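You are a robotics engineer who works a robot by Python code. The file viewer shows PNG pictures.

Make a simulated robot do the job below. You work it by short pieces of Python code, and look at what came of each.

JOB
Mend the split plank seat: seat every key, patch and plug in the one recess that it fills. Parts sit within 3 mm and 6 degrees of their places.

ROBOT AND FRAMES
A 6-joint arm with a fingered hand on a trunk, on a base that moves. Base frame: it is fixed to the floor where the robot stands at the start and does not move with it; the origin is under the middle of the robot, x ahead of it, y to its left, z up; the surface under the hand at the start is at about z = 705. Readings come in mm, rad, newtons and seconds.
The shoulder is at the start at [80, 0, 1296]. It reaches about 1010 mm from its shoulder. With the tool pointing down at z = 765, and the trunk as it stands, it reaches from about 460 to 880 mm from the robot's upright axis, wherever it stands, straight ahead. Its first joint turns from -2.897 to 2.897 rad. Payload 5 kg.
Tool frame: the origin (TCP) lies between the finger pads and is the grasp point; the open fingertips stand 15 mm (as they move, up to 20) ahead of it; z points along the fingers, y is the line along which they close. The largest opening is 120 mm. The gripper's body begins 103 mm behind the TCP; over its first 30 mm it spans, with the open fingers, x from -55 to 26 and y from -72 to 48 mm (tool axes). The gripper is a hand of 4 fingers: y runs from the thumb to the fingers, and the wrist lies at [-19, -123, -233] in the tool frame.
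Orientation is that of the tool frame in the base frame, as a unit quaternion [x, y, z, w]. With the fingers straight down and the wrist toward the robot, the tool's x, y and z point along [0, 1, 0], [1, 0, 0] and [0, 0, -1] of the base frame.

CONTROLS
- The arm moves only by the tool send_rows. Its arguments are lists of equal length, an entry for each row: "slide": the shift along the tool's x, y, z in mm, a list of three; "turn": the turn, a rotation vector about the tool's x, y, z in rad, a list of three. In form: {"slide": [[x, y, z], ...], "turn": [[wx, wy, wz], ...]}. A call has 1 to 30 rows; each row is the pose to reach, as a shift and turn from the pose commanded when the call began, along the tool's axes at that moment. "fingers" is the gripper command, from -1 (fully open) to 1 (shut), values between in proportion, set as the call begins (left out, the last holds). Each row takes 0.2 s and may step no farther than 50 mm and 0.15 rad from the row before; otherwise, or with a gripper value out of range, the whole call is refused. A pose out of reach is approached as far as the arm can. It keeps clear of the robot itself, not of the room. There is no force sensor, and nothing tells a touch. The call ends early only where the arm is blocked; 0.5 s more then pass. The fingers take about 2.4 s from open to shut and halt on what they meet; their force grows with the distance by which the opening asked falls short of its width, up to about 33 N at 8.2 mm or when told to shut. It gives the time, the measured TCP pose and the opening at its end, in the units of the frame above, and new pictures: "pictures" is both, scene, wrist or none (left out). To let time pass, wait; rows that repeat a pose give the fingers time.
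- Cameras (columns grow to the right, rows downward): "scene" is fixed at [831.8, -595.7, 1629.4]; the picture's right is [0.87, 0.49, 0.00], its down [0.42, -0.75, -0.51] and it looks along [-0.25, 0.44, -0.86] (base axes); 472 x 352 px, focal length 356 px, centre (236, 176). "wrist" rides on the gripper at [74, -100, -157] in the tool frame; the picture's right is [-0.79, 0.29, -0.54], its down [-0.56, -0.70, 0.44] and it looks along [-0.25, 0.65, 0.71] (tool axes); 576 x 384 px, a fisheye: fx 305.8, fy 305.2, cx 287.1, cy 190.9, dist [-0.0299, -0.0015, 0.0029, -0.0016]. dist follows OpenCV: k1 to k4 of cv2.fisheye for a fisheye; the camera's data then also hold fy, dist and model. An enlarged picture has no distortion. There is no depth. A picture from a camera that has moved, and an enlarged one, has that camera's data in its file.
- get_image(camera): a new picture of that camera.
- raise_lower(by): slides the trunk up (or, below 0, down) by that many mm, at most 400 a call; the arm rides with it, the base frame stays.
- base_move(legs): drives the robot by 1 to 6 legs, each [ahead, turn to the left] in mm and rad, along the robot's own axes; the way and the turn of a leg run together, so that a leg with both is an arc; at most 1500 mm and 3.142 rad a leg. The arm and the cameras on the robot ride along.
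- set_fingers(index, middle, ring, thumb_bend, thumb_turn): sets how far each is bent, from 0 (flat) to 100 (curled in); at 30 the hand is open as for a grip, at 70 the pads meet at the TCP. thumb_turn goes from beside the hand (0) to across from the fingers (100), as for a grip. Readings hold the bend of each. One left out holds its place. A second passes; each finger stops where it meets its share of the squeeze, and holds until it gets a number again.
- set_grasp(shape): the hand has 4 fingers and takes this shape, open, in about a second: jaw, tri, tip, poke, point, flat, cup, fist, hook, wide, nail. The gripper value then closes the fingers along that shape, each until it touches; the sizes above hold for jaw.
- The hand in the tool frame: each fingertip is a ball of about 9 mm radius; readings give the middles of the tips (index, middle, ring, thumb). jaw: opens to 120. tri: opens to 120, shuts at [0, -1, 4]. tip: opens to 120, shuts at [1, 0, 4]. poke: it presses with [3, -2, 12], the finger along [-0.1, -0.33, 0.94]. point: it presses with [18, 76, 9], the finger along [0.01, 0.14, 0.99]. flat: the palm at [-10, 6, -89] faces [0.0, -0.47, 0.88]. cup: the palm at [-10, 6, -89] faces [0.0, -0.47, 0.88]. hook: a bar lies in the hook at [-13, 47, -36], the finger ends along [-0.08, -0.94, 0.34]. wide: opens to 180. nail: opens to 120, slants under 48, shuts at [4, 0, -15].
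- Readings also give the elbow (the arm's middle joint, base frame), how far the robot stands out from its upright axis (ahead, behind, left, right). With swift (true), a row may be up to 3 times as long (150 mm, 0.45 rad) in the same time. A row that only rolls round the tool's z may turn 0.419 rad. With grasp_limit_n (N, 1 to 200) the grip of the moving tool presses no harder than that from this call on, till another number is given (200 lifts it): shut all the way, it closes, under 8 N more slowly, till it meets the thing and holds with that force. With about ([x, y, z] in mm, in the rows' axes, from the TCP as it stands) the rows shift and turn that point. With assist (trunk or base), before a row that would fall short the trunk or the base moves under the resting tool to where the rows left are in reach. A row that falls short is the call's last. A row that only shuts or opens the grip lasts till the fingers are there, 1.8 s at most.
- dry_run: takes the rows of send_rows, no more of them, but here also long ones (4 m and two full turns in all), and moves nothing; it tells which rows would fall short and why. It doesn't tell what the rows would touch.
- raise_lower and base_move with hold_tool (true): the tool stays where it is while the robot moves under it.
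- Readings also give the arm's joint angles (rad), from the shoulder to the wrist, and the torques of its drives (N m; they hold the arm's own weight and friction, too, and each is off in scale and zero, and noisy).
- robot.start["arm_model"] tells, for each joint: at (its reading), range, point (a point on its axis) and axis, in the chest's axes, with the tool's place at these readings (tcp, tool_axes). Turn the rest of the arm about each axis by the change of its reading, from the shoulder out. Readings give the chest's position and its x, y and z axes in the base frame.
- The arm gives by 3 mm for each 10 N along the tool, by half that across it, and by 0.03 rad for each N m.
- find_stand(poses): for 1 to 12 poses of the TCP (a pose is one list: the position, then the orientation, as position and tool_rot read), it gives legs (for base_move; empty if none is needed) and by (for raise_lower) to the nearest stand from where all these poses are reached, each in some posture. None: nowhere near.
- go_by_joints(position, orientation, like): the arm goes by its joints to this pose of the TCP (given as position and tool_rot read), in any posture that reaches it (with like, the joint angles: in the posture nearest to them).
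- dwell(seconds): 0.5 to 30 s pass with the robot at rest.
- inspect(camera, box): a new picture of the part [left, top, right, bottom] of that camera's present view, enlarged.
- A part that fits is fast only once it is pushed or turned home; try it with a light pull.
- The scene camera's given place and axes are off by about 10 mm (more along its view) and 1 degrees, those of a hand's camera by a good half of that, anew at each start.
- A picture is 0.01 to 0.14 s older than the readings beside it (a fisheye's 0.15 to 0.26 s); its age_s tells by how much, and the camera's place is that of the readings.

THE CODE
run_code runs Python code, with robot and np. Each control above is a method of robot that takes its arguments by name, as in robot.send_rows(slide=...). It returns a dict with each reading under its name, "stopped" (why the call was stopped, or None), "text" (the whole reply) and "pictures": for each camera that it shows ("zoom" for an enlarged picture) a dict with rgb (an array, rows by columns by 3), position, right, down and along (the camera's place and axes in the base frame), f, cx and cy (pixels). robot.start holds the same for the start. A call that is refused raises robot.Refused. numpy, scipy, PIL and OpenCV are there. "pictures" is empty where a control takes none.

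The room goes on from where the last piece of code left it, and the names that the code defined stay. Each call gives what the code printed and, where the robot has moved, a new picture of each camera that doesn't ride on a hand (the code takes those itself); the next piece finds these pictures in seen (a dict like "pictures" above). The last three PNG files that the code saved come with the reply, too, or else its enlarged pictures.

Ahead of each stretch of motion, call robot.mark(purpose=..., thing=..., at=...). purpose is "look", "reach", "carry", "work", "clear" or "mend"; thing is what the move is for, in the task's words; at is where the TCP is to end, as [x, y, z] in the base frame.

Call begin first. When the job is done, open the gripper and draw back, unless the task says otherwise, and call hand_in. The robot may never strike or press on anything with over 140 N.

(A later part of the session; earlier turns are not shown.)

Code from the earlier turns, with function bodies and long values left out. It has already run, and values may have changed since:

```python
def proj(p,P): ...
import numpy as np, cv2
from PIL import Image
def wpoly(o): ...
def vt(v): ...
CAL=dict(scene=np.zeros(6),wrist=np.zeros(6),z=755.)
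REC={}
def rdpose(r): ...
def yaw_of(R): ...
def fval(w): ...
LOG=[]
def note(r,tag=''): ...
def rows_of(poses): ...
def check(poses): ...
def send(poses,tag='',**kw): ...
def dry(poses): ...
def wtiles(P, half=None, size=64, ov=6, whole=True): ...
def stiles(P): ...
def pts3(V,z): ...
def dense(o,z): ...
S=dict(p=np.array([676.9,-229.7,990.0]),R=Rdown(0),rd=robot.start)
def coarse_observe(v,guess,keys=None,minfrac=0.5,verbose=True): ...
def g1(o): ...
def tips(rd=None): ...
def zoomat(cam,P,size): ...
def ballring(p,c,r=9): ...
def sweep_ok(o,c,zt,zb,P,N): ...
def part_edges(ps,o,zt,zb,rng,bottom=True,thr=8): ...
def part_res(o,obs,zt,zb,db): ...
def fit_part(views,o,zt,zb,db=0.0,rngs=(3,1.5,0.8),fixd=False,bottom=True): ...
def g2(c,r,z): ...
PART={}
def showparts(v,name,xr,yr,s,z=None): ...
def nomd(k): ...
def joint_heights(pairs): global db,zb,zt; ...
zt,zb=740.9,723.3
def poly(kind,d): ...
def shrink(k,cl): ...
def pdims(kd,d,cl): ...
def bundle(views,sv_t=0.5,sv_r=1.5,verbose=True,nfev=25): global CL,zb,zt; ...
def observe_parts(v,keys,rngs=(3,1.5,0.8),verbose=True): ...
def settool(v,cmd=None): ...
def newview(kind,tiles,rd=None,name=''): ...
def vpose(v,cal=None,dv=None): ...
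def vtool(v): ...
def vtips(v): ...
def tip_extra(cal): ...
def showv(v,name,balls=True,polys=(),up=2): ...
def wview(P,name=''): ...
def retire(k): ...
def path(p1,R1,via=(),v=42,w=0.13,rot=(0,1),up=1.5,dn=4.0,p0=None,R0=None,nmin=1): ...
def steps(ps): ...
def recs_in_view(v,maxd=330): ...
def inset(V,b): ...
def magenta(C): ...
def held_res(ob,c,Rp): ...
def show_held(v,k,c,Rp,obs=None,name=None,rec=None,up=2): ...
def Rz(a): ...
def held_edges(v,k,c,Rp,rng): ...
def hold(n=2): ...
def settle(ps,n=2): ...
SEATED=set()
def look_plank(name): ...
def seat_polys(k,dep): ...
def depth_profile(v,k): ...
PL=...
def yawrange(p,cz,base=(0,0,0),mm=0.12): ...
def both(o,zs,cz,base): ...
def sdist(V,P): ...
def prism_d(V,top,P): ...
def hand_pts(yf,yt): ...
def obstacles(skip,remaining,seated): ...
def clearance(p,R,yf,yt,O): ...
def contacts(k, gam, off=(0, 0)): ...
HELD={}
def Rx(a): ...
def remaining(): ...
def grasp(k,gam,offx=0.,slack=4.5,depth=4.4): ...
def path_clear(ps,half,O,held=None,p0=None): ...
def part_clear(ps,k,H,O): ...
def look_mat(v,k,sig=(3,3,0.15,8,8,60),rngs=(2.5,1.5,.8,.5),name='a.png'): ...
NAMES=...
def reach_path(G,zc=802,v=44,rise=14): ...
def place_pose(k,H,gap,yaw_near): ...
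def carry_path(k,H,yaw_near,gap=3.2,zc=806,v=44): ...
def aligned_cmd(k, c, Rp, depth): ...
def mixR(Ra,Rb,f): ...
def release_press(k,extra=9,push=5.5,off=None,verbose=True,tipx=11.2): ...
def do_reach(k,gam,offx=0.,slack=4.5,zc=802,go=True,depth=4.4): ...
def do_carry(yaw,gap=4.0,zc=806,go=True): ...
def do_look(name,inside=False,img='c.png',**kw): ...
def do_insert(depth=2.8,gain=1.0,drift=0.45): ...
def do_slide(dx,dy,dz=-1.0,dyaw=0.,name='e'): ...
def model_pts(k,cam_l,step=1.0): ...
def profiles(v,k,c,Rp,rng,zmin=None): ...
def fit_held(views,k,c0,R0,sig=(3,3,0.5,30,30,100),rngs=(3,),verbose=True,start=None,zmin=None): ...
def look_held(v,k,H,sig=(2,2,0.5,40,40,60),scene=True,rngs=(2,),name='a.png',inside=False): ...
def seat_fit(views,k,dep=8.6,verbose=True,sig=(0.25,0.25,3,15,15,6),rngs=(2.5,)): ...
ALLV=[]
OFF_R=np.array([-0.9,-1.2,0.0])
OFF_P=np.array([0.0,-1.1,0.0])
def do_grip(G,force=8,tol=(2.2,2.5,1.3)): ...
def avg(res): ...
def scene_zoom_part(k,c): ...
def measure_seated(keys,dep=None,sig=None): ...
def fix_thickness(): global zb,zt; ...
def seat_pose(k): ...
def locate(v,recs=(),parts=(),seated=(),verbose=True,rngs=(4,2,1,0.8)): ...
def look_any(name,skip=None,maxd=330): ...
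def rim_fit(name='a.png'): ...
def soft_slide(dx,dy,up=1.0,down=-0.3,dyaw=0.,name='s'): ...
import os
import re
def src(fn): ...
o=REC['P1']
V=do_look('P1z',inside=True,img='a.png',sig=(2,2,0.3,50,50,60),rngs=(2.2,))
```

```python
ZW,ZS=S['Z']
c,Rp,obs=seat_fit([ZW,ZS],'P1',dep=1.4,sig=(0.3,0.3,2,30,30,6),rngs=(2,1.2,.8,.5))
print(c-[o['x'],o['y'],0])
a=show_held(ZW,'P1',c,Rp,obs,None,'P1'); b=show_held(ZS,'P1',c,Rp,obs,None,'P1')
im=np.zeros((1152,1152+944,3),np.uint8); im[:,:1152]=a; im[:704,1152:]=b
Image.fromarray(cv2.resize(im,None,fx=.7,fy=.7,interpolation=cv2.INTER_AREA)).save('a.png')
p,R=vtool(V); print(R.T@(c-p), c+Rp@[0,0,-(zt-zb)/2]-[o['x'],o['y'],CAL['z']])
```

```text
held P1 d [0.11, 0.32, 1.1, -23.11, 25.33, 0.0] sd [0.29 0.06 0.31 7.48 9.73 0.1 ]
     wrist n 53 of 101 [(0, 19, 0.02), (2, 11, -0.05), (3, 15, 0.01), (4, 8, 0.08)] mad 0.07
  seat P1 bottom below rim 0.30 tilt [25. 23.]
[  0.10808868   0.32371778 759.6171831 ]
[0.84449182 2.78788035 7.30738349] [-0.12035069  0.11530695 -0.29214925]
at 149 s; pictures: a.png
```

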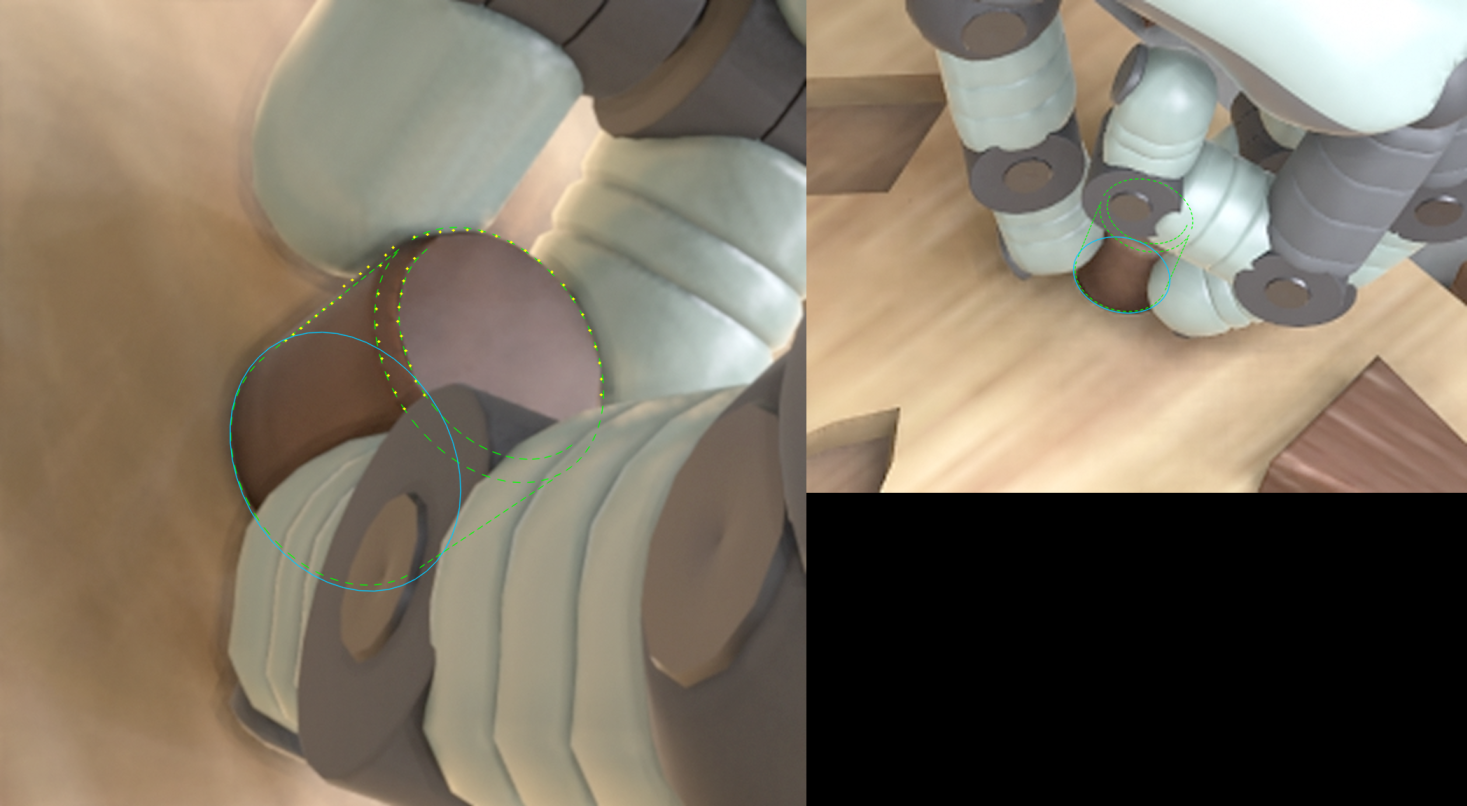

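```python
p,R=vtool(V); HELD['H']=(R.T@(c-p),R.T@Rp)
robot.mark(purpose='work',thing=NAMES['P1'],at=[float(x) for x in S['p']+[-0.3,0,-1.8]])
s=S['p'].copy()
r=send([(s+[-0.3*f,0,-1.8*f],S['R']) for f in(.3,.7,1,1,1)],'ease'); print(r['fingertips'])
V=do_look('P1y',inside=True,img='a.png',sig=(1,1,0.6,50,50,60),rngs=(2.2,1.2,.7,.5))
ZW,ZS=S['Z']
c,Rp,obs=seat_fit([ZW,ZS],'P1',dep=1.4,sig=(0.3,0.3,2,30,30,6),rngs=(2,1.2,.8,.5))
```

```text
ease t=149.6 pos [757.  160.  765.4] err [ 0.3 -0.1  1.7] [-1. -2.  3.] w 8.8 stop None
[[12.0, 16.4, 5.1], [-10.8, 13.8, 4.7], [-33.1, -6.1, -74.0], [0.6, -13.4, 4.0]]
loc ['F3', 'D1', 'D2'] ['N2', 'F2'] [] dv [ 0.6 -1.4 -0.5  0.4 -1.7  0.3] sd [0.03 0.04 0.09 0.74 0.98 0.27] mad 0.04 
   tool-cmd [ 0.41 -1.32  1.56] [-0.6 -4.9  3.6]
held P1 d [0.22, 0.93, 0.2, 8.23, -18.28, 0.0] sd [ 0.49  0.08  0.5   8.32 10.51  0.1 ]
     wrist n 49 of 101 [(0, 17, 0.01), (2, 11, -0.01), (3, 14, -0.05), (4, 7, 0.06)] mad 0.06
  bottom-recess [-0.67  0.33 -1.67] tilt [ 8. 16.] yaw mrad -0.2 corners z -1.8..-1.5 in tool [1.65 3.32 7.14]
held P1 d [-0.01, 0.4, -0.87, -8.63, -0.75, 0.0] sd [0.29 0.06 0.31 8.5  9.97 0.1 ]
     wrist n 48 of 98 [(0, 18, 0.0), (2, 10, -0.06), (3, 12, -0.08), (4, 8, 0.07)] mad 0.06
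  seat P1 bottom below rim 2.27 tilt [-1.  9.]
at 150 s; pictures: scene, a.png
```

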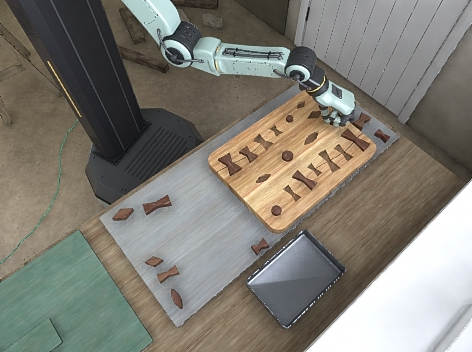

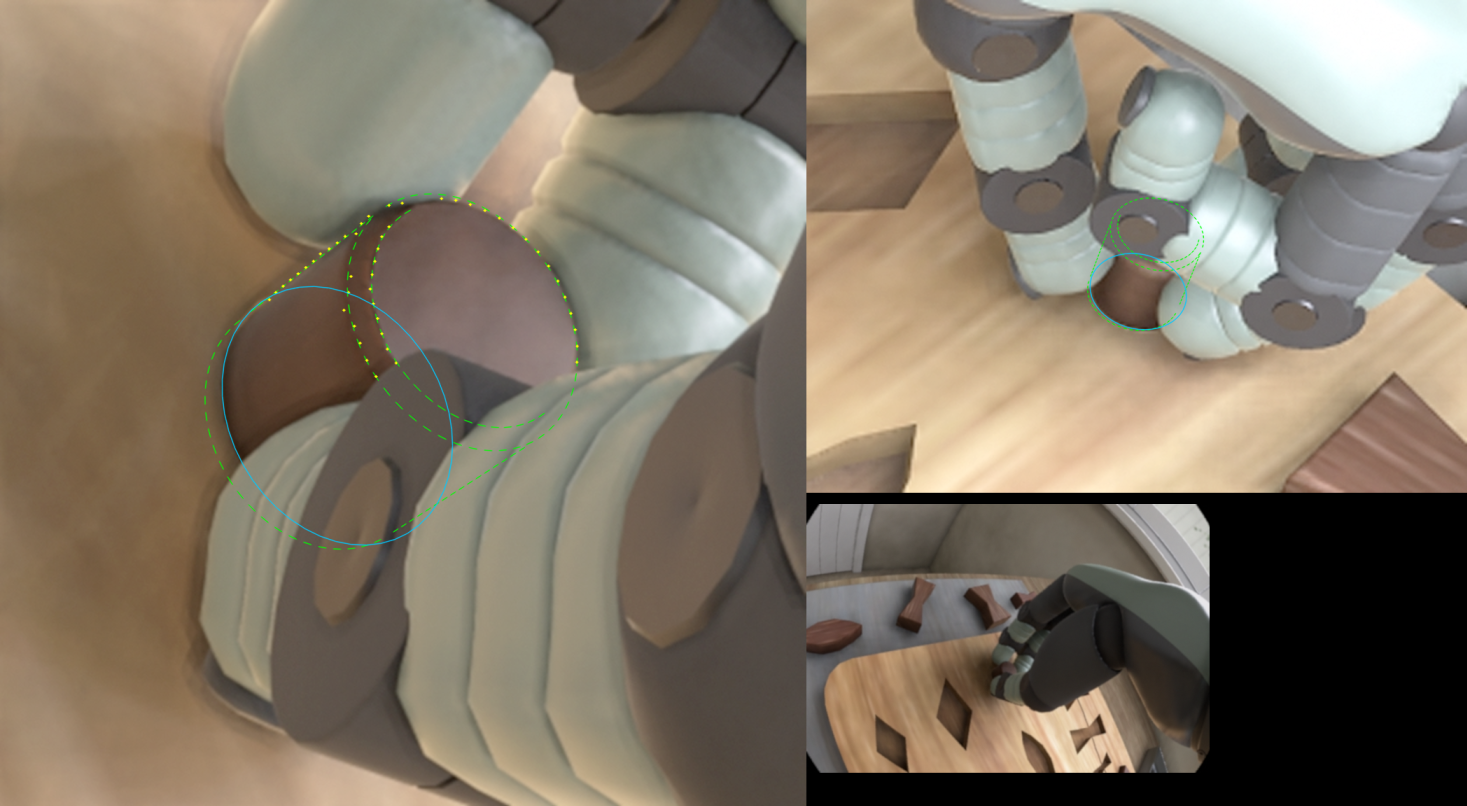

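```python
t=src('release_press')[1].replace("tipx=11.2):","tipx=11.2,dz0=-0.9):").replace("ps=[(s+[0,0,-0.9],R0),(s+[0,0,-0.6],R0)]","ps=[(s+[0,0,dz0],R0),(s+[0,0,dz0+0.3],R0)]")
open('lib18.py','w').write(t); exec(t)
V=release_press('P1',extra=12,dz0=0.3)
```

```text
[ 0.3  0.3  6.3 14.6 12.6  4.4  4.5  3.   2.   0. ] {'margin': np.float64(0.76), 'err': np.float64(0.0), 'elbow': 957, 'dq': np.float64(0.07), 'q': array([-0.15,  0.51,  0.  ,  1.32,  0.12, -1.21, -0.2 ])}
press t=152.6 pos [746.8 143.1 775.5] err [ 0.5 -2.4  5.6] [  5. -11.   2.] w 21.4 stop None
[[11.3, 18.0, 3.5], [-11.1, 19.3, 4.4], [-32.7, -7.6, -66.4], [0.6, -20.9, 3.2]]
loc ['F3', 'F4', 'L1', 'D1', 'D2'] ['F4', 'N2', 'F2', 'L1'] [] dv [-0.1 -0.3 -0.2  0.4  0.8  0.7] sd [0.03 0.04 0.07 0.4  0.6  0.22] mad 0.06 
   tool-cmd [ 0.81 -1.55  5.14] [ 6.1 -9.4  2.5]
held P1 d [-0.14, -0.19, 0.8, 12.62, -3.41, -0.0] sd [ 0.23  0.07  0.4   8.68 13.68  0.1 ]
     wrist n 61 of 87 [(0, 5, -0.06), (2, 24, -0.11), (3, 16, -0.09), (4, 16, 0.12)] mad 0.11
  seat P1 bottom below rim 7.80 tilt [ -3. -13.]
at 153 s; pictures: scene, a.png
```

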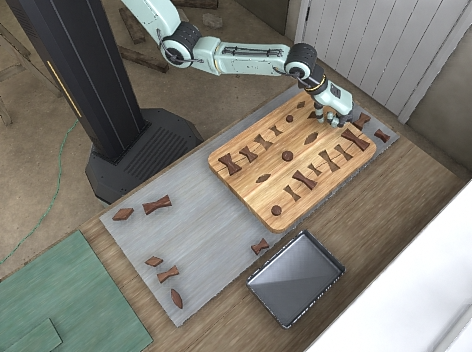

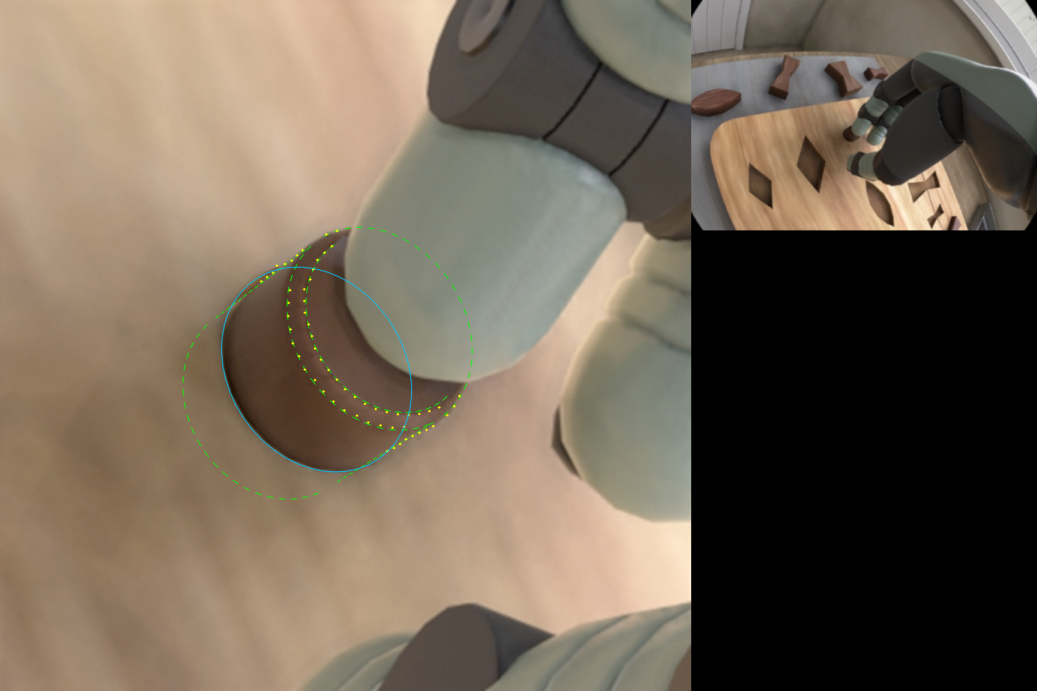

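```python
OFFS=np.array([0,-1,-0.5])
print(PART['F2'],REC['F2'])
for ox in(0,):
    G=do_reach('F2',0,offx=ox,slack=4.5,go=False); print(G['c'],G['p'])
print(OFF_P,OFF_R)
for tag,p,R,r in LOG[-60:]:
    if tag=='reach': print(np.round(p),np.round(np.array(r['position'])-p,1))
```

```text
{'kind': 'key', 'x': np.float64(753.9148030623386), 'y': np.float64(276.80005779353075), 'a': np.float64(0.6459001000322044), 'd': [np.float64(59.5816213005055), np.float64(25.526211862762462), np.float64(11.087475452349935)]} {'kind': 'key', 'x': np.float64(831.4346758420909), 'y': np.float64(73.86762215761583), 'a': np.float64(-0.39196475793679747), 'd': [np.float64(60.3416213005055), np.float64(26.49238446792751), np.float64(11.869473148669053)]}
F2 yaw 37 w 68 12 {'margin': np.float64(0.73), 'err': np.float64(0.0), 'elbow': 960, 'dq': np.float64(0.08), 'q': array([-0.31,  0.64,  0.  ,  0.98,  0.25, -1.  , -0.41])} clear (4.3, 'plank', 10)
[ 38.7  38.7 -38.7] [754.49078855 277.23420985 738.19686559]
[ 0.  -1.1  0. ] [-0.9 -1.2  0. ]
[ 627. -401.  739.] [-1.6 -0.9  0.9]
[ 654. -469.  740.] [-1.1 -1.8  0.6]
[ 439. -432.  739.] [-1.1 -0.9  1. ]
[ 487. -440.  738.] [-0.8 -0.8  0.6]
[ 506. -367.  738.] [-0.5 -0.6 -0.8]
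[678. 322. 738.] [-0.  -1.9 -1.9]
[ 404. -278.  738.] [ 0.5 -2.1 -0. ]
at 153 s; pictures: none, as the robot has not moved
```

```python
G=do_reach('F2',0,offx=0,slack=4.5)
```

```text
F2 yaw 37 w 68 12 {'margin': np.float64(0.73), 'err': np.float64(0.0), 'elbow': 960, 'dq': np.float64(0.08), 'q': array([-0.31,  0.64,  0.  ,  0.98,  0.25, -1.  , -0.41])} clear (4.3, 'plank', 10)
reach t=155.1 pos [755.5 276.4 738.9] err [ 1.  -1.8  0.2] [ 2.  0. -4.] w 66.0 stop None
loc [] ['L1'] ['F1'] dv [-0.8 -0.1 -1.   1.   0.5  0.2] sd [0.34 0.2  0.36 2.27 2.14 1.01] mad 0.06 
   tool-cmd [ 0.92 -0.86 -0.77] [ 3.1  0.5 -3. ]
held F2 d [0.39, 0.37, 0.04, 2.37, -3.97, -2.4] sd [0.13 0.06 0.14 4.35 3.89 2.62]
     wrist n 243 of 348 [(0, 72, 0.0), (1, 43, -0.04), (2, 61, 0.14), (3, 16, 0.07), (4, 51, -0.06)] mad 0.07
  in tool [ 0.47 -1.21  9.2 ] tilt [-4. -2.]
  off by (tool axes) [ 0.47 -0.3  -0.31]
at 155 s; pictures: scene, a.png
```

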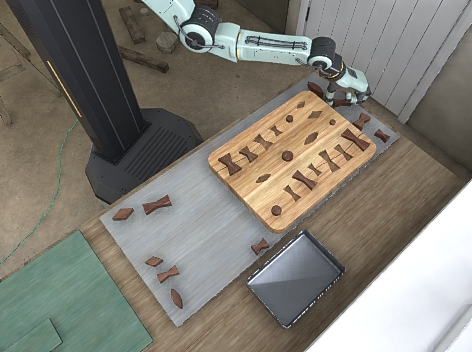

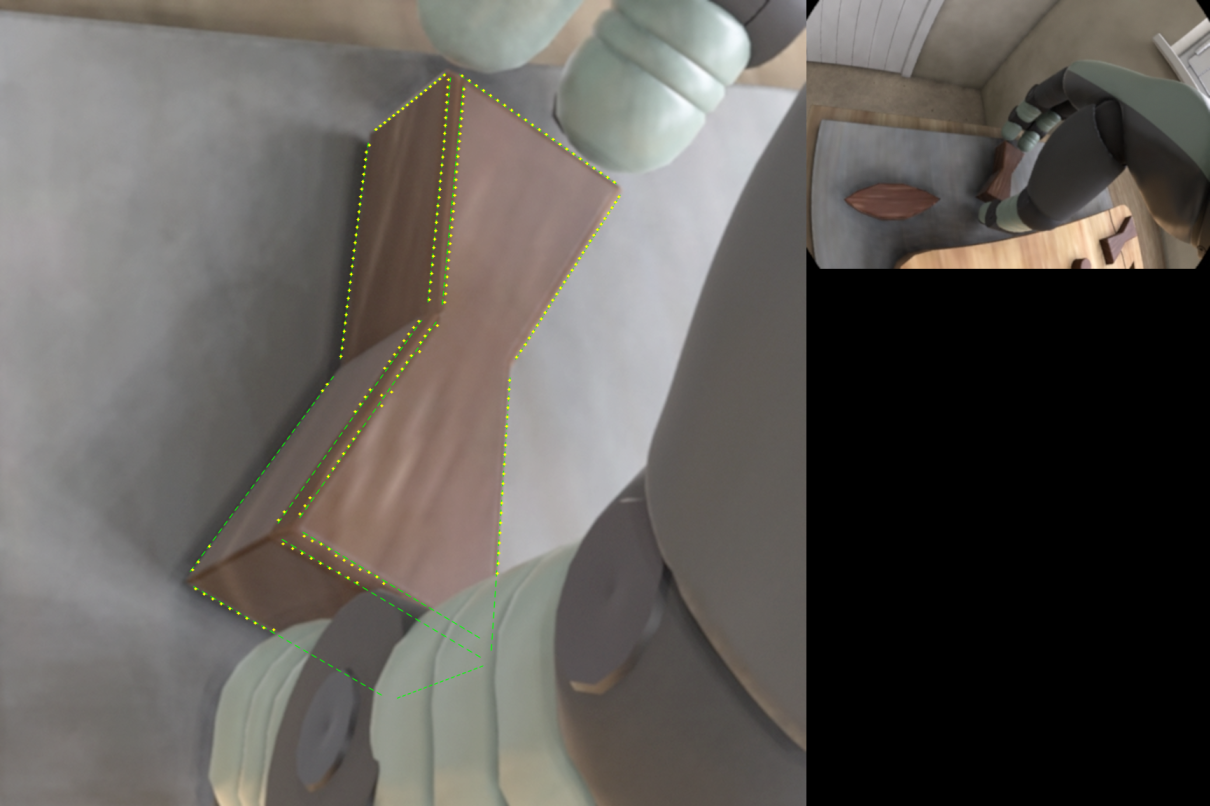

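```python
H=do_grip(G,force=8,tol=(1.3,2.5,1.3))
measure_seated(['F5','P1'])
```

```text
grip t=156.8 pos [755.4 276.3 739. ] err [ 0.9 -1.9  0.3] [ 2.  0. -4.] w 55.5 stop None
[[11.0, 37.2, 5.5], [-11.4, 36.9, 4.1], [-33.0, -7.0, -75.3], [0.2, -36.6, 2.7]]
loc [] ['L1'] ['F1'] dv [-0.4 -0.  -1.2  1.2  0.5  0.5] sd [0.34 0.2  0.36 2.27 2.15 1.02] mad 0.08 
   tool-cmd [ 1.24 -0.94 -0.88] [ 3.4  0.4 -2.8]
held F2 d [1.75, 1.24, 0.02, 13.6, -11.46, 4.03] sd [0.19 0.06 0.22 5.12 4.38 2.77]
     wrist n 215 of 348 [(0, 68, 0.02), (1, 46, 0.01), (2, 61, 0.06), (3, 11, -0.18), (4, 29, -0.04)] mad 0.05
  in tool [0.61 0.2  9.14] tilt [-11. -14.]
F5 [0.12 0.38 0.  ] yaw 0.6 n 103 of 103
P1 [0.41 0.3  0.  ] yaw -0.0 n 38 of 38
at 157 s; pictures: scene, b.png
```

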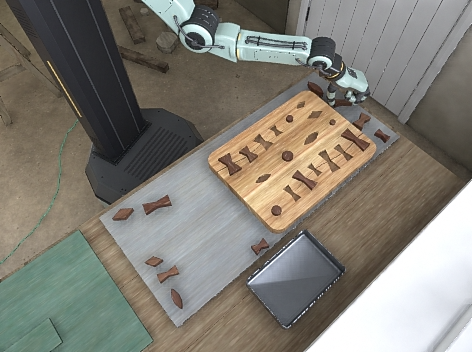

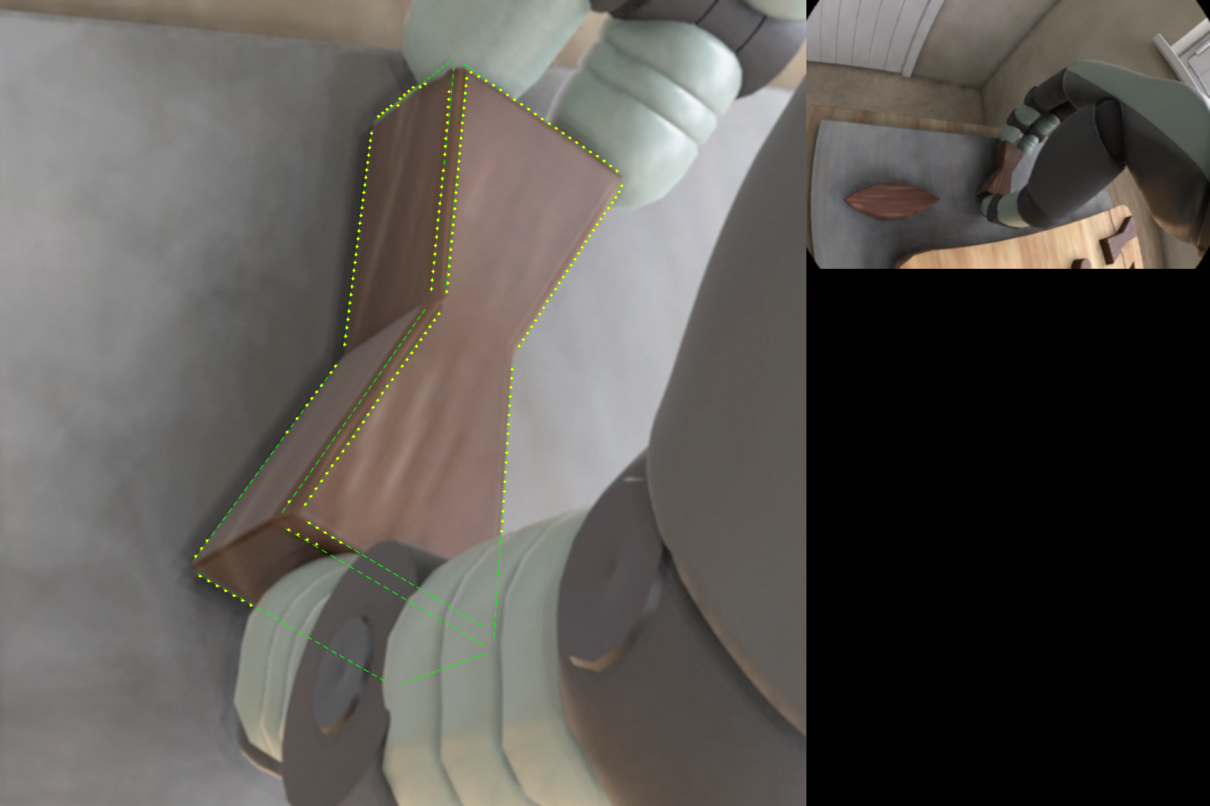

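```python
OFFS=OFF_P
V=do_carry(-22)
```

```text
F2 carry 17 yaw -23 {'margin': np.float64(0.79), 'err': np.float64(0.0), 'elbow': 984, 'dq': np.float64(0.14), 'q': array([-0.16,  0.71,  0.  ,  0.95, -0.37, -1.12,  0.64])} hand (8.9, 'plank', 14) part (18.0, 'plank')
carry t=160.4 pos [831.7  75.1 773.4] err [0.7 0.6 0.3] [0. 4. 4.] w 55.5 stop None
[[11.0, 37.2, 5.5], [-11.4, 36.9, 4.1], [-34.1, -4.9, -78.0], [1.7, -38.0, 2.9]]
loc ['F4', 'F6'] ['F4', 'N2'] ['F1', 'P1', 'F5'] dv [-1.2 -1.  -0.  -0.1  1.   0.2] sd [0.07 0.08 0.09 0.42 1.05 0.38] mad 0.36 
   tool-cmd [-0.69 -0.32  0.69] [-0.2  4.4  3.9]
held F2 d [0.05, 0.71, 0.07, -11.48, 33.14, -24.45] sd [0.19 0.24 0.36 5.22 6.35 3.21]
     wrist n 215 of 348 [(0, 68, -0.01), (1, 36, 0.01), (2, 59, 0.03), (3, 13, -0.01), (4, 39, -0.05)] mad 0.05
     scene points 72
  bottom-recess [-1.01  1.36  4.77] tilt [37. 13.] yaw mrad -22.7 corners z 3.6..6.0 in tool [ 1.29 -0.03  9.07]
  bottom-recess [-1.2   1.3   4.62] tilt [27. 15.] yaw mrad -15.3 corners z 3.7..5.5 in tool [ 1.14 -0.27  9.21]
at 160 s; pictures: scene, c.png
```

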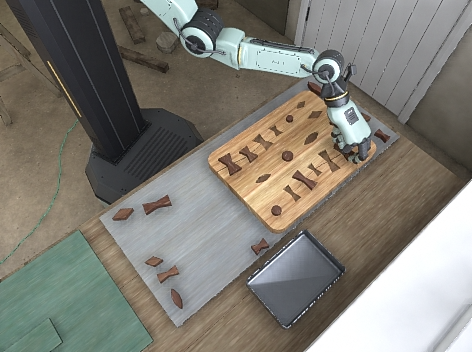

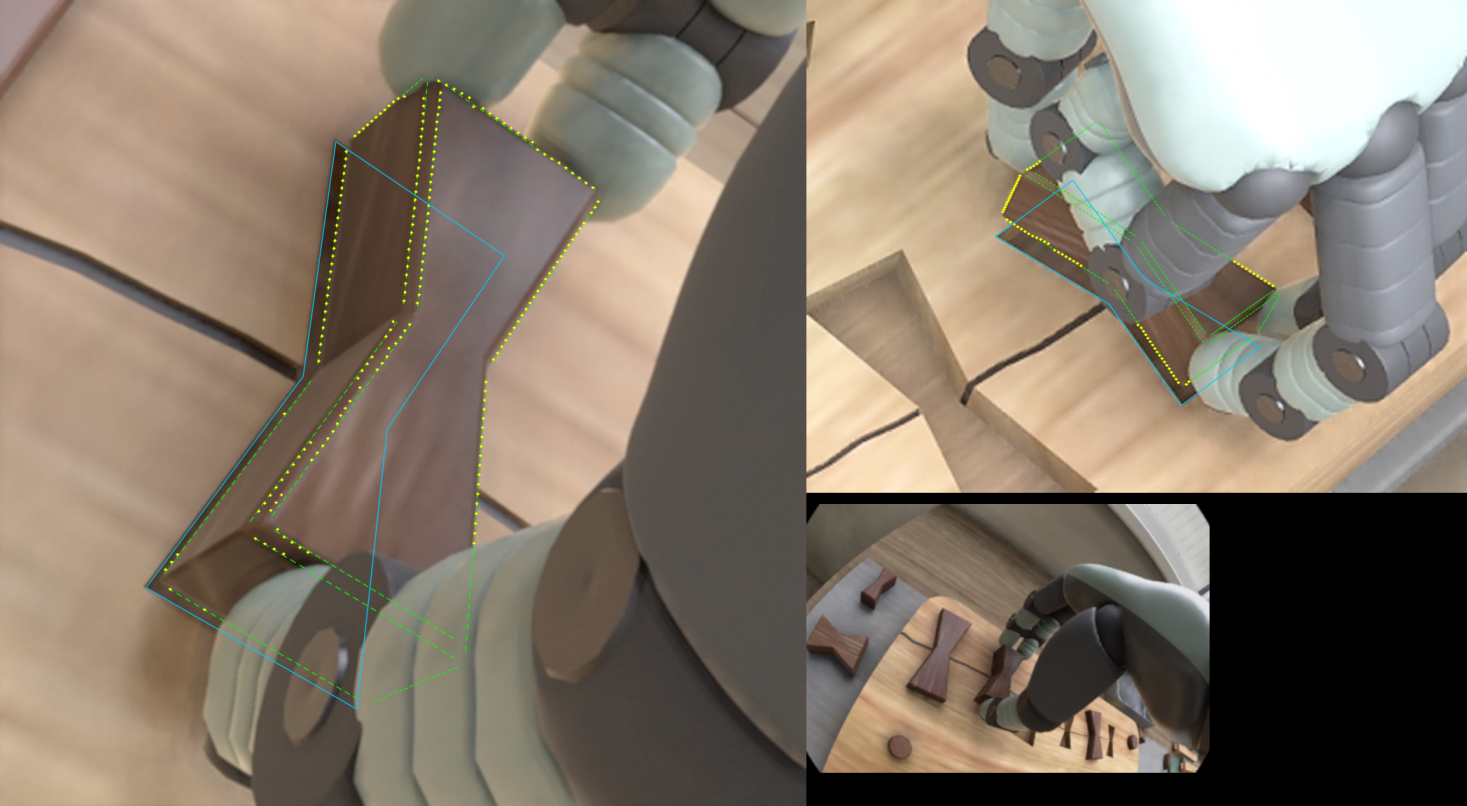

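```python
import copy
V=HELD['V']; print(V.keys())
def fresh(V):
    v={k:V[k] for k in V if k not in('obs','pobs')}; v['obs']={}; v['dv']=V['dv'].copy(); return v
for rk,pk,sk in[(['F4'],[],[]),(['F6'],[],[]),([],['F4','N2'],[]),([],[],['F1']),([],[],['F1','P1']),([],[],['F1','P1','F5']),(['F4'],['F4','N2'],['F1','P1'])]:
    v=fresh(V)
    try: locate(v,rk,pk,sk)
    except Exception as e: print(rk,pk,sk,'ERR',e)
print({k:len(d[0]) for k,d in V['obs'].items()})
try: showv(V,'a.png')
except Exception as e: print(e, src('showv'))
```

```text
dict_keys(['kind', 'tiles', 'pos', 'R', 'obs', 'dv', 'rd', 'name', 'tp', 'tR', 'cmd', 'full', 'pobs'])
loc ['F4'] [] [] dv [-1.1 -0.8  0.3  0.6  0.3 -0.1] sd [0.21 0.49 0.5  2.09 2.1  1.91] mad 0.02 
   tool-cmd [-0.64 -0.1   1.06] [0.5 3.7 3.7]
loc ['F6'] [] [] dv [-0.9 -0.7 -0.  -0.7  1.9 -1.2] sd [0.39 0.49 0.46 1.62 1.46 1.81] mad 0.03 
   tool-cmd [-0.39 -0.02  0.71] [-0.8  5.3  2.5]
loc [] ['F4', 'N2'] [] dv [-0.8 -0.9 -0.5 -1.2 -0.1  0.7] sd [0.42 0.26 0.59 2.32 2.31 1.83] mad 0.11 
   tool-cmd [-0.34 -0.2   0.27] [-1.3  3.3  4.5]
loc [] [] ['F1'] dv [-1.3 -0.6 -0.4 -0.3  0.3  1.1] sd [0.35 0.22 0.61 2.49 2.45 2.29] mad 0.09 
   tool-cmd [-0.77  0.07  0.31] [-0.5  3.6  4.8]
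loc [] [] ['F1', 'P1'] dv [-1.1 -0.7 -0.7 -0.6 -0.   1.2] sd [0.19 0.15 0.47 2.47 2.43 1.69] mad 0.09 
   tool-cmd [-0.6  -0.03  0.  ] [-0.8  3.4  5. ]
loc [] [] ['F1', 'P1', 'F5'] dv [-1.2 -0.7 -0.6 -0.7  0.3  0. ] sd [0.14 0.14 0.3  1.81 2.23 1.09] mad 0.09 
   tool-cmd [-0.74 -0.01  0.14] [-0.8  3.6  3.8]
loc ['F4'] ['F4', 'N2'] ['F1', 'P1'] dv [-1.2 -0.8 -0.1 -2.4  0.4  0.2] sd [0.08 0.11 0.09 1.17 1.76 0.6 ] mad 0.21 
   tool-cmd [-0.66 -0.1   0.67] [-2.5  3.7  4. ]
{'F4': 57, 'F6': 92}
at 160 s; pictures: a.png
```

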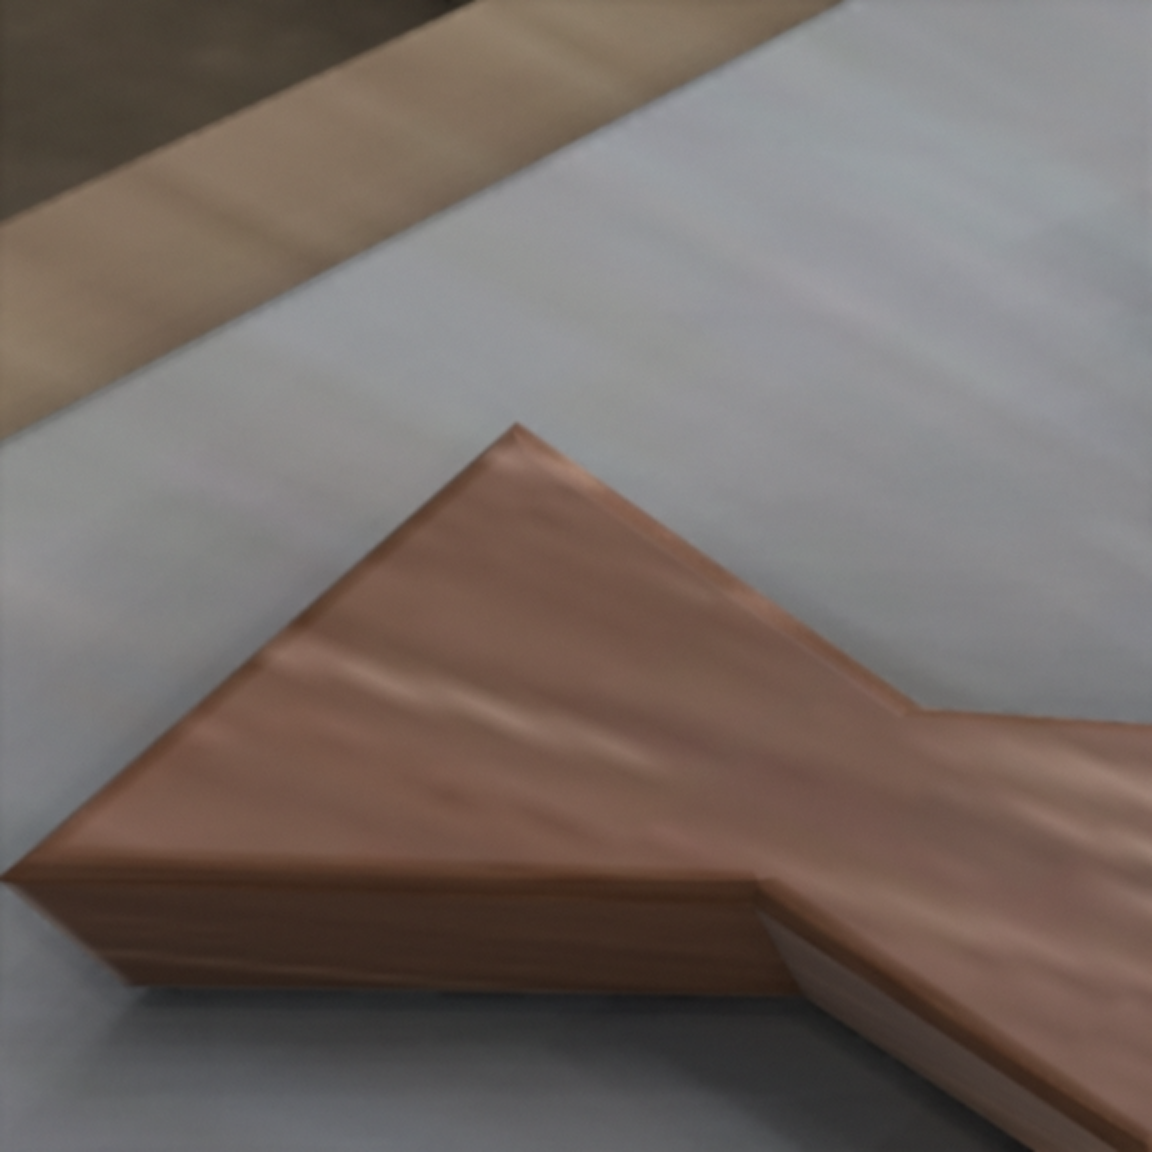

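```python
V=do_insert(drift=0.55,depth=2.8)
```

```text
shift [ 0.28 -1.13 -4.27] [ 14.6 -29.1  16.6] gap 4.6
insert t=162.3 pos [831.8  74.5 767.3] err [0.5 1.1 1.3] [ 3.  7. -3.] w 55.2 stop None
[[11.0, 37.2, 5.5], [-11.4, 36.9, 4.1], [-34.1, -4.9, -78.0], [0.2, -37.7, 2.9]]
loc ['F4', 'F6'] ['F4', 'N2'] ['F1', 'P1', 'F5'] dv [-0.5 -1.4 -0.3 -0.7  0.6 -1.3] sd [0.07 0.08 0.08 0.41 1.02 0.39] mad 0.34 
   tool-cmd [-0.51 -0.38  1.32] [ 1.2  6.7 -4.6]
held F2 d [0.29, -0.28, 0.04, 14.57, 12.22, 1.65] sd [0.31 0.38 0.51 8.2  6.3  3.24]
     wrist n 176 of 266 [(0, 69, 0.0), (2, 51, 0.01), (3, 11, 0.04), (4, 45, -0.0)] mad 0.05
     scene points 27
  bottom-recess [-0.03  0.27 -1.73] tilt [ 15. -16.] yaw mrad -6.8 corners z -2.4..-1.0 in tool [1.03 0.15 9.15]
  bottom-recess [-0.61 -0.09 -1.81] tilt [16. 10.] yaw mrad -8.0 corners z -2.3..-1.3 in tool [ 0.7  -0.32  9.22]
at 162 s; pictures: scene, a.png
```

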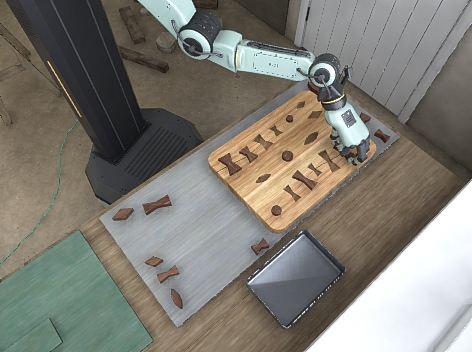

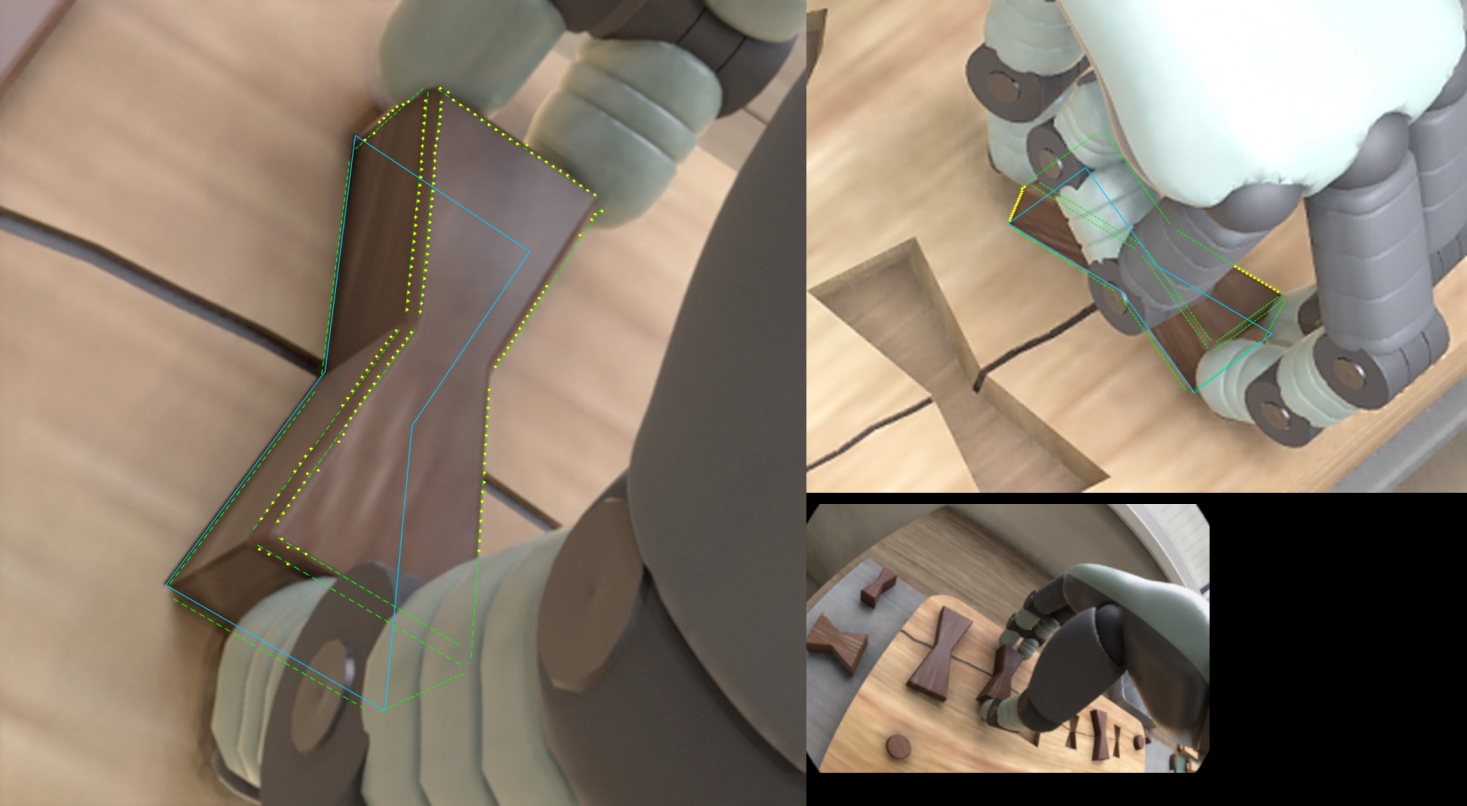

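```python
V=release_press('F2',extra=9)
```

```text
[ 0.9  0.3  6.7 15.3 15.9 15.1  4.6  4.5  3.   2.   0. ] {'margin': np.float64(0.75), 'err': np.float64(0.0), 'elbow': 982, 'dq': np.float64(0.07), 'q': array([-0.17,  0.6 ,  0.  ,  1.16, -0.33, -1.23,  0.59])}
press t=165.7 pos [791.4  78.8 775.9] err [ 1.2 -0.2  5.5] [  1. -14.   2.] w 64.0 stop None
[[11.3, 38.6, 4.5], [-10.5, 41.3, 5.1], [-33.0, -7.5, -66.9], [-0.4, -43.4, 3.9]]
loc ['F6', 'L1'] ['F4', 'N2'] ['F1', 'P1'] dv [-0.2 -0.5 -0.4  0.9  1.9  0.2] sd [0.05 0.08 0.1  0.47 1.05 0.3 ] mad 0.16 
   tool-cmd [ 0.85 -1.38  5.15] [  1.3 -12.2   2.5]
held F2 d [0.15, 0.19, 0.81, 2.32, -2.3, 0.6] sd [0.18 0.17 0.27 8.97 3.89 2.52]
     wrist n 175 of 253 [(0, 35, 0.04), (2, 70, 0.1), (3, 16, -0.17), (4, 54, -0.03)] mad 0.09
  seat F2 bottom below rim 7.79 tilt [-2. -2.]
at 166 s; pictures: scene, a.png
```

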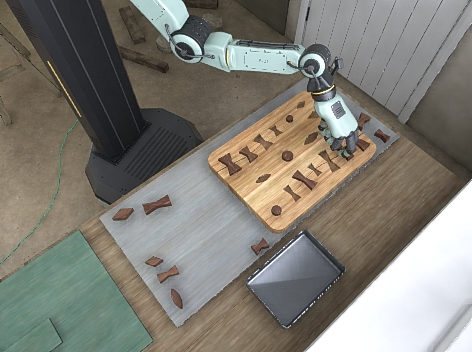

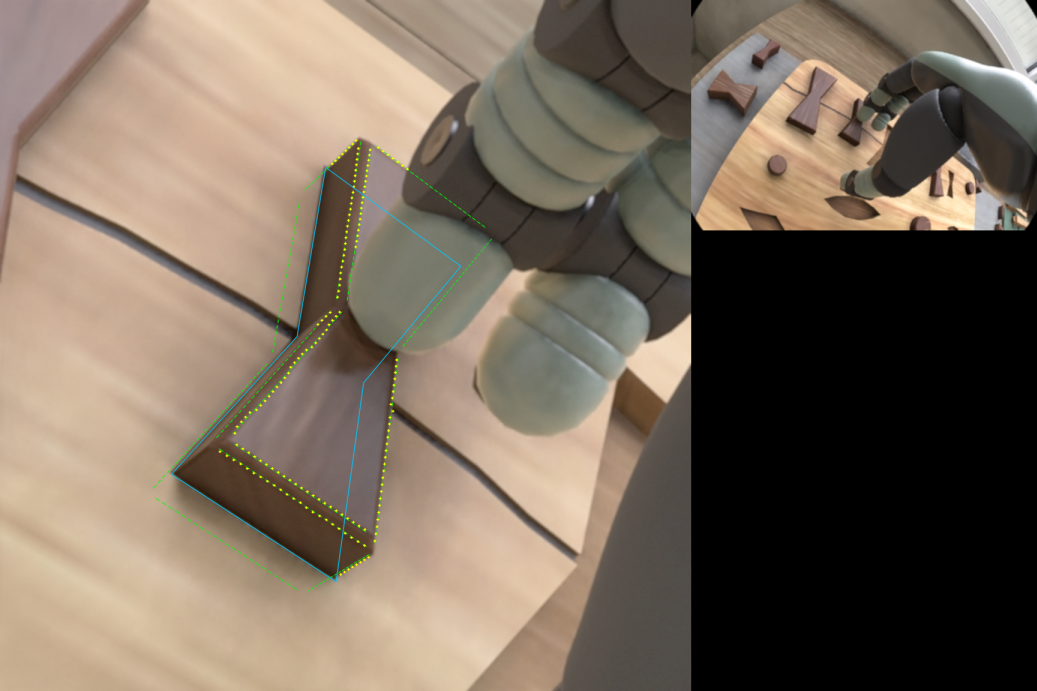

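```python
def presslog():
    for tag,p,R,r in LOG:
        if tag=='press':
            pp,RR=rdpose(r); t=pp+RR@np.array(r['fingertips'][0]); k=min(REC,key=lambda k:np.hypot(REC[k]['x']-t[0],REC[k]['y']-t[1]))
            print(k,np.round(t-[REC[k]['x'],REC[k]['y'],CAL['z']+9],1),'give %.1f'%(pp[2]-p[2]))
presslog()
print(PART['L1'],REC['L1']); print(PL)
OFFS=np.array([0.5,-1.2,-0.7])
for gam in(70,80,85,90,95,100,110):
  for ox in(0,):
    G=grasp('L1',gam,ox,2.5); O=obstacles('L1',remaining(),SEATED)
    print(gam,ox,G['c'],'half %.1f'%G['half'],clearance(G['p'],G['R'],G['half'],-G['half'],O),clearance(G['p']+[0,0,8],G['R'],G['half'],-G['half'],O),clearance(G['p']+[0,0,14],G['R'],G['half'],-G['half'],O))
```

```text
P2 [-2.5  2.1 10.9] give 4.5
N4 [1.1 0.4 9.2] give 2.8
P3 [-0.4  3.4 10.2] give 4.0
N3 [-1.  -0.5 10.2] give 5.0
P4 [-0.   0.1  9.4] give 4.0
F1 [1.9 0.1 8.1] give 2.6
F5 [0.2 1.2 7.9] give 3.4
P1 [-0.7 -1.3 11.9] give 5.6
F2 [-0.1  1.1 11.1] give 5.5
{'kind': 'lens', 'x': np.float64(652.0707985542473), 'y': np.float64(290.362358003796), 'a': np.float64(-0.32873601710588274), 'd': [np.float64(71.64164088276897), np.float64(24.083751941655212)]} {'kind': 'lens', 'x': np.float64(726.4967210292181), 'y': np.float64(75.66445686763298), 'a': np.float64(1.3192282576477703), 'd': [np.float64(72.93364088276897), np.float64(24.843751941655213)]}
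[[ 902.5  154. ]
 [ 912.5  140. ]
 [ 912.5  120. ]
 [ 781.  -235. ]
 [ 767.5 -247.5]
 [ 750.  -247.5]
 [ 502.5 -157.5]
 [ 487.5 -145. ]
 [ 485.  -125. ]
 [ 620.   237.5]
 [ 635.   251. ]
 [ 652.5  251. ]]
70 0 [ 18.3  23.5 -22.3] half 25.4 (2.0, 'plank') (5.2, 'plank') (7.5, 'plank')
80 0 [ 19.3  21.8 -21.3] half 24.1 (-1.3, 'plank') (3.4, 'plank') (5.9, 'plank')
85 0 [ 20.1  21.1 -21.1] half 23.6 (-1.9, 'plank') (2.8, 'plank') (5.4, 'plank')
90 0 [ 20.7  20.7 -21. ] half 23.4 (-2.4, 'plank') (2.2, 'plank') (5.0, 'plank')
95 0 [ 21.1  20.1 -21.1] half 23.6 (-3.2, 'plank') (1.2, 'plank') (4.2, 'plank')
100 0 [ 21.8  19.3 -21.3] half 24.1 (-3.8, 'plank') (0.2, 'plank') (3.4, 'plank')
110 0 [ 23.5  18.3 -22.3] half 25.4 (-5.7, 'plank') (-1.7, 'plank') (1.6, 'plank')
at 166 s; pictures: none, as the robot has not moved
```

```python
v=[x for x in ALLV if x['name']=='F2b'][0]; print(len(v['tiles']))
gp=v['full']; pos,Rv=vpose(v)
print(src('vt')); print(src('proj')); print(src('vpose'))
g=vt(v)[0]; print(g.keys())
# orthographic top view at plank height, from the full fisheye picture
def ortho(g,x0,x1,y0,y1,z,s=6):
    X,Y=np.meshgrid(np.arange(x0,x1,1/s),np.arange(y1,y0,-1/s)); P=np.c_[X.ravel(),Y.ravel(),np.full(X.size,z)]
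    uv=proj(g,P).astype(np.float32); return cv2.remap(g['rgb'],uv[:,0].reshape(X.shape),uv[:,1].reshape(X.shape),cv2.INTER_CUBIC)
gg=dict(gp); 
for kk in('position','right','down','along'): gg[kk]=g[kk] if 'dist' in g else gp[kk]
im=ortho(gg,590,760,200,330,CAL['z']).copy()
tp=lambda P:np.int32(np.round(np.c_[(P[:,0]-590)*6,(330-P[:,1])*6]))
cv2.polylines(im,[tp(PL)],True,(0,255,0),1); cv2.polylines(im,[tp(wpoly(PART['L1']))],True,(0,255,255),1)
Image.fromarray(im).save('a.png')
```

```text
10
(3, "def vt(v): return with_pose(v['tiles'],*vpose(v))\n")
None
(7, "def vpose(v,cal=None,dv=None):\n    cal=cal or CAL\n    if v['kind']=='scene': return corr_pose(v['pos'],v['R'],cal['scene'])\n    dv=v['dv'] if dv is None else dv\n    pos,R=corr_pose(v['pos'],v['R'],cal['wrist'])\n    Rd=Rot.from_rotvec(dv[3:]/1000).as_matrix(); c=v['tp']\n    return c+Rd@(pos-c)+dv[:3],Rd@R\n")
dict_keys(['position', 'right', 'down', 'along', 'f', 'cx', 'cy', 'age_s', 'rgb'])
at 166 s; pictures: a.png
```

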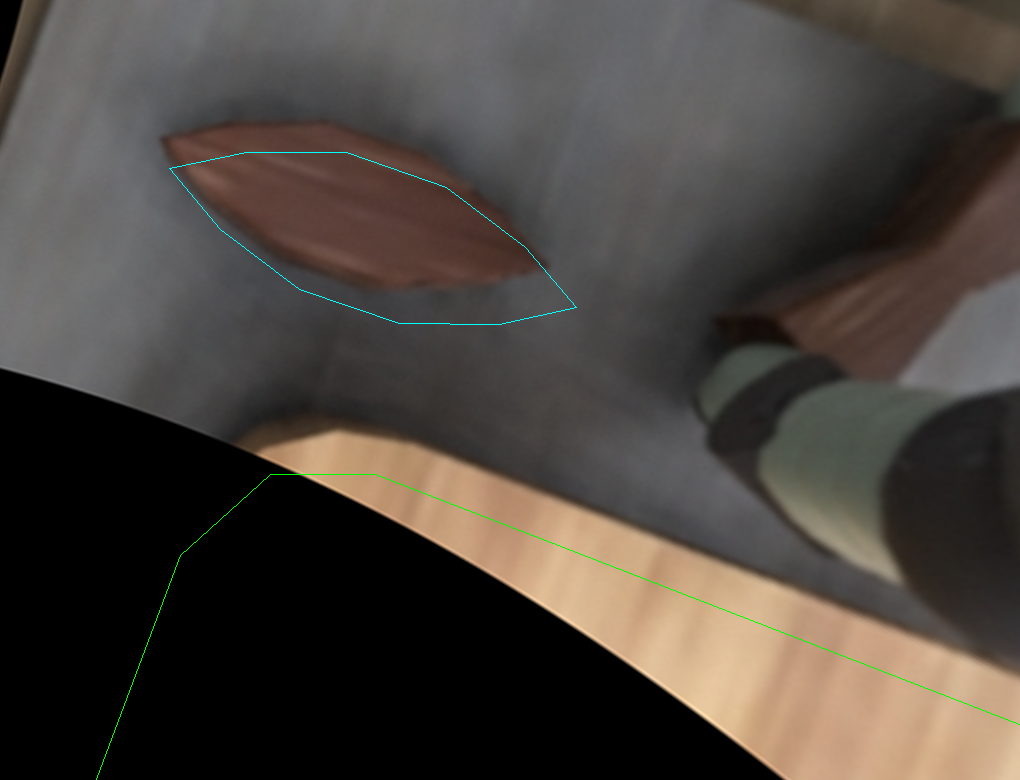

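```python
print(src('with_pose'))
def fullpose(v):
    g=dict(v['full']); pos,Rv=vpose(v); g.update(position=pos,right=Rv[:,0],down=Rv[:,1],along=Rv[:,2]); return g
ims=[]
for nm in('F2b','P1p'):
    v=[x for x in ALLV if x['name']==nm][0]
    im=ortho(fullpose(v),590,720,200,330,CAL['z']).copy()
    cv2.polylines(im,[tp(PL)],True,(0,255,0),1); cv2.polylines(im,[tp(wpoly(PART['L1']))],True,(0,255,255),1); ims.append(im)
Image.fromarray(np.hstack(ims)).save('a.png')
```

```text
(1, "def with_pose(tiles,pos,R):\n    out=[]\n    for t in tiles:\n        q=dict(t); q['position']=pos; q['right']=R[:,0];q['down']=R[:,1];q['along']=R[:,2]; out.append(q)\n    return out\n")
at 166 s; pictures: a.png
```

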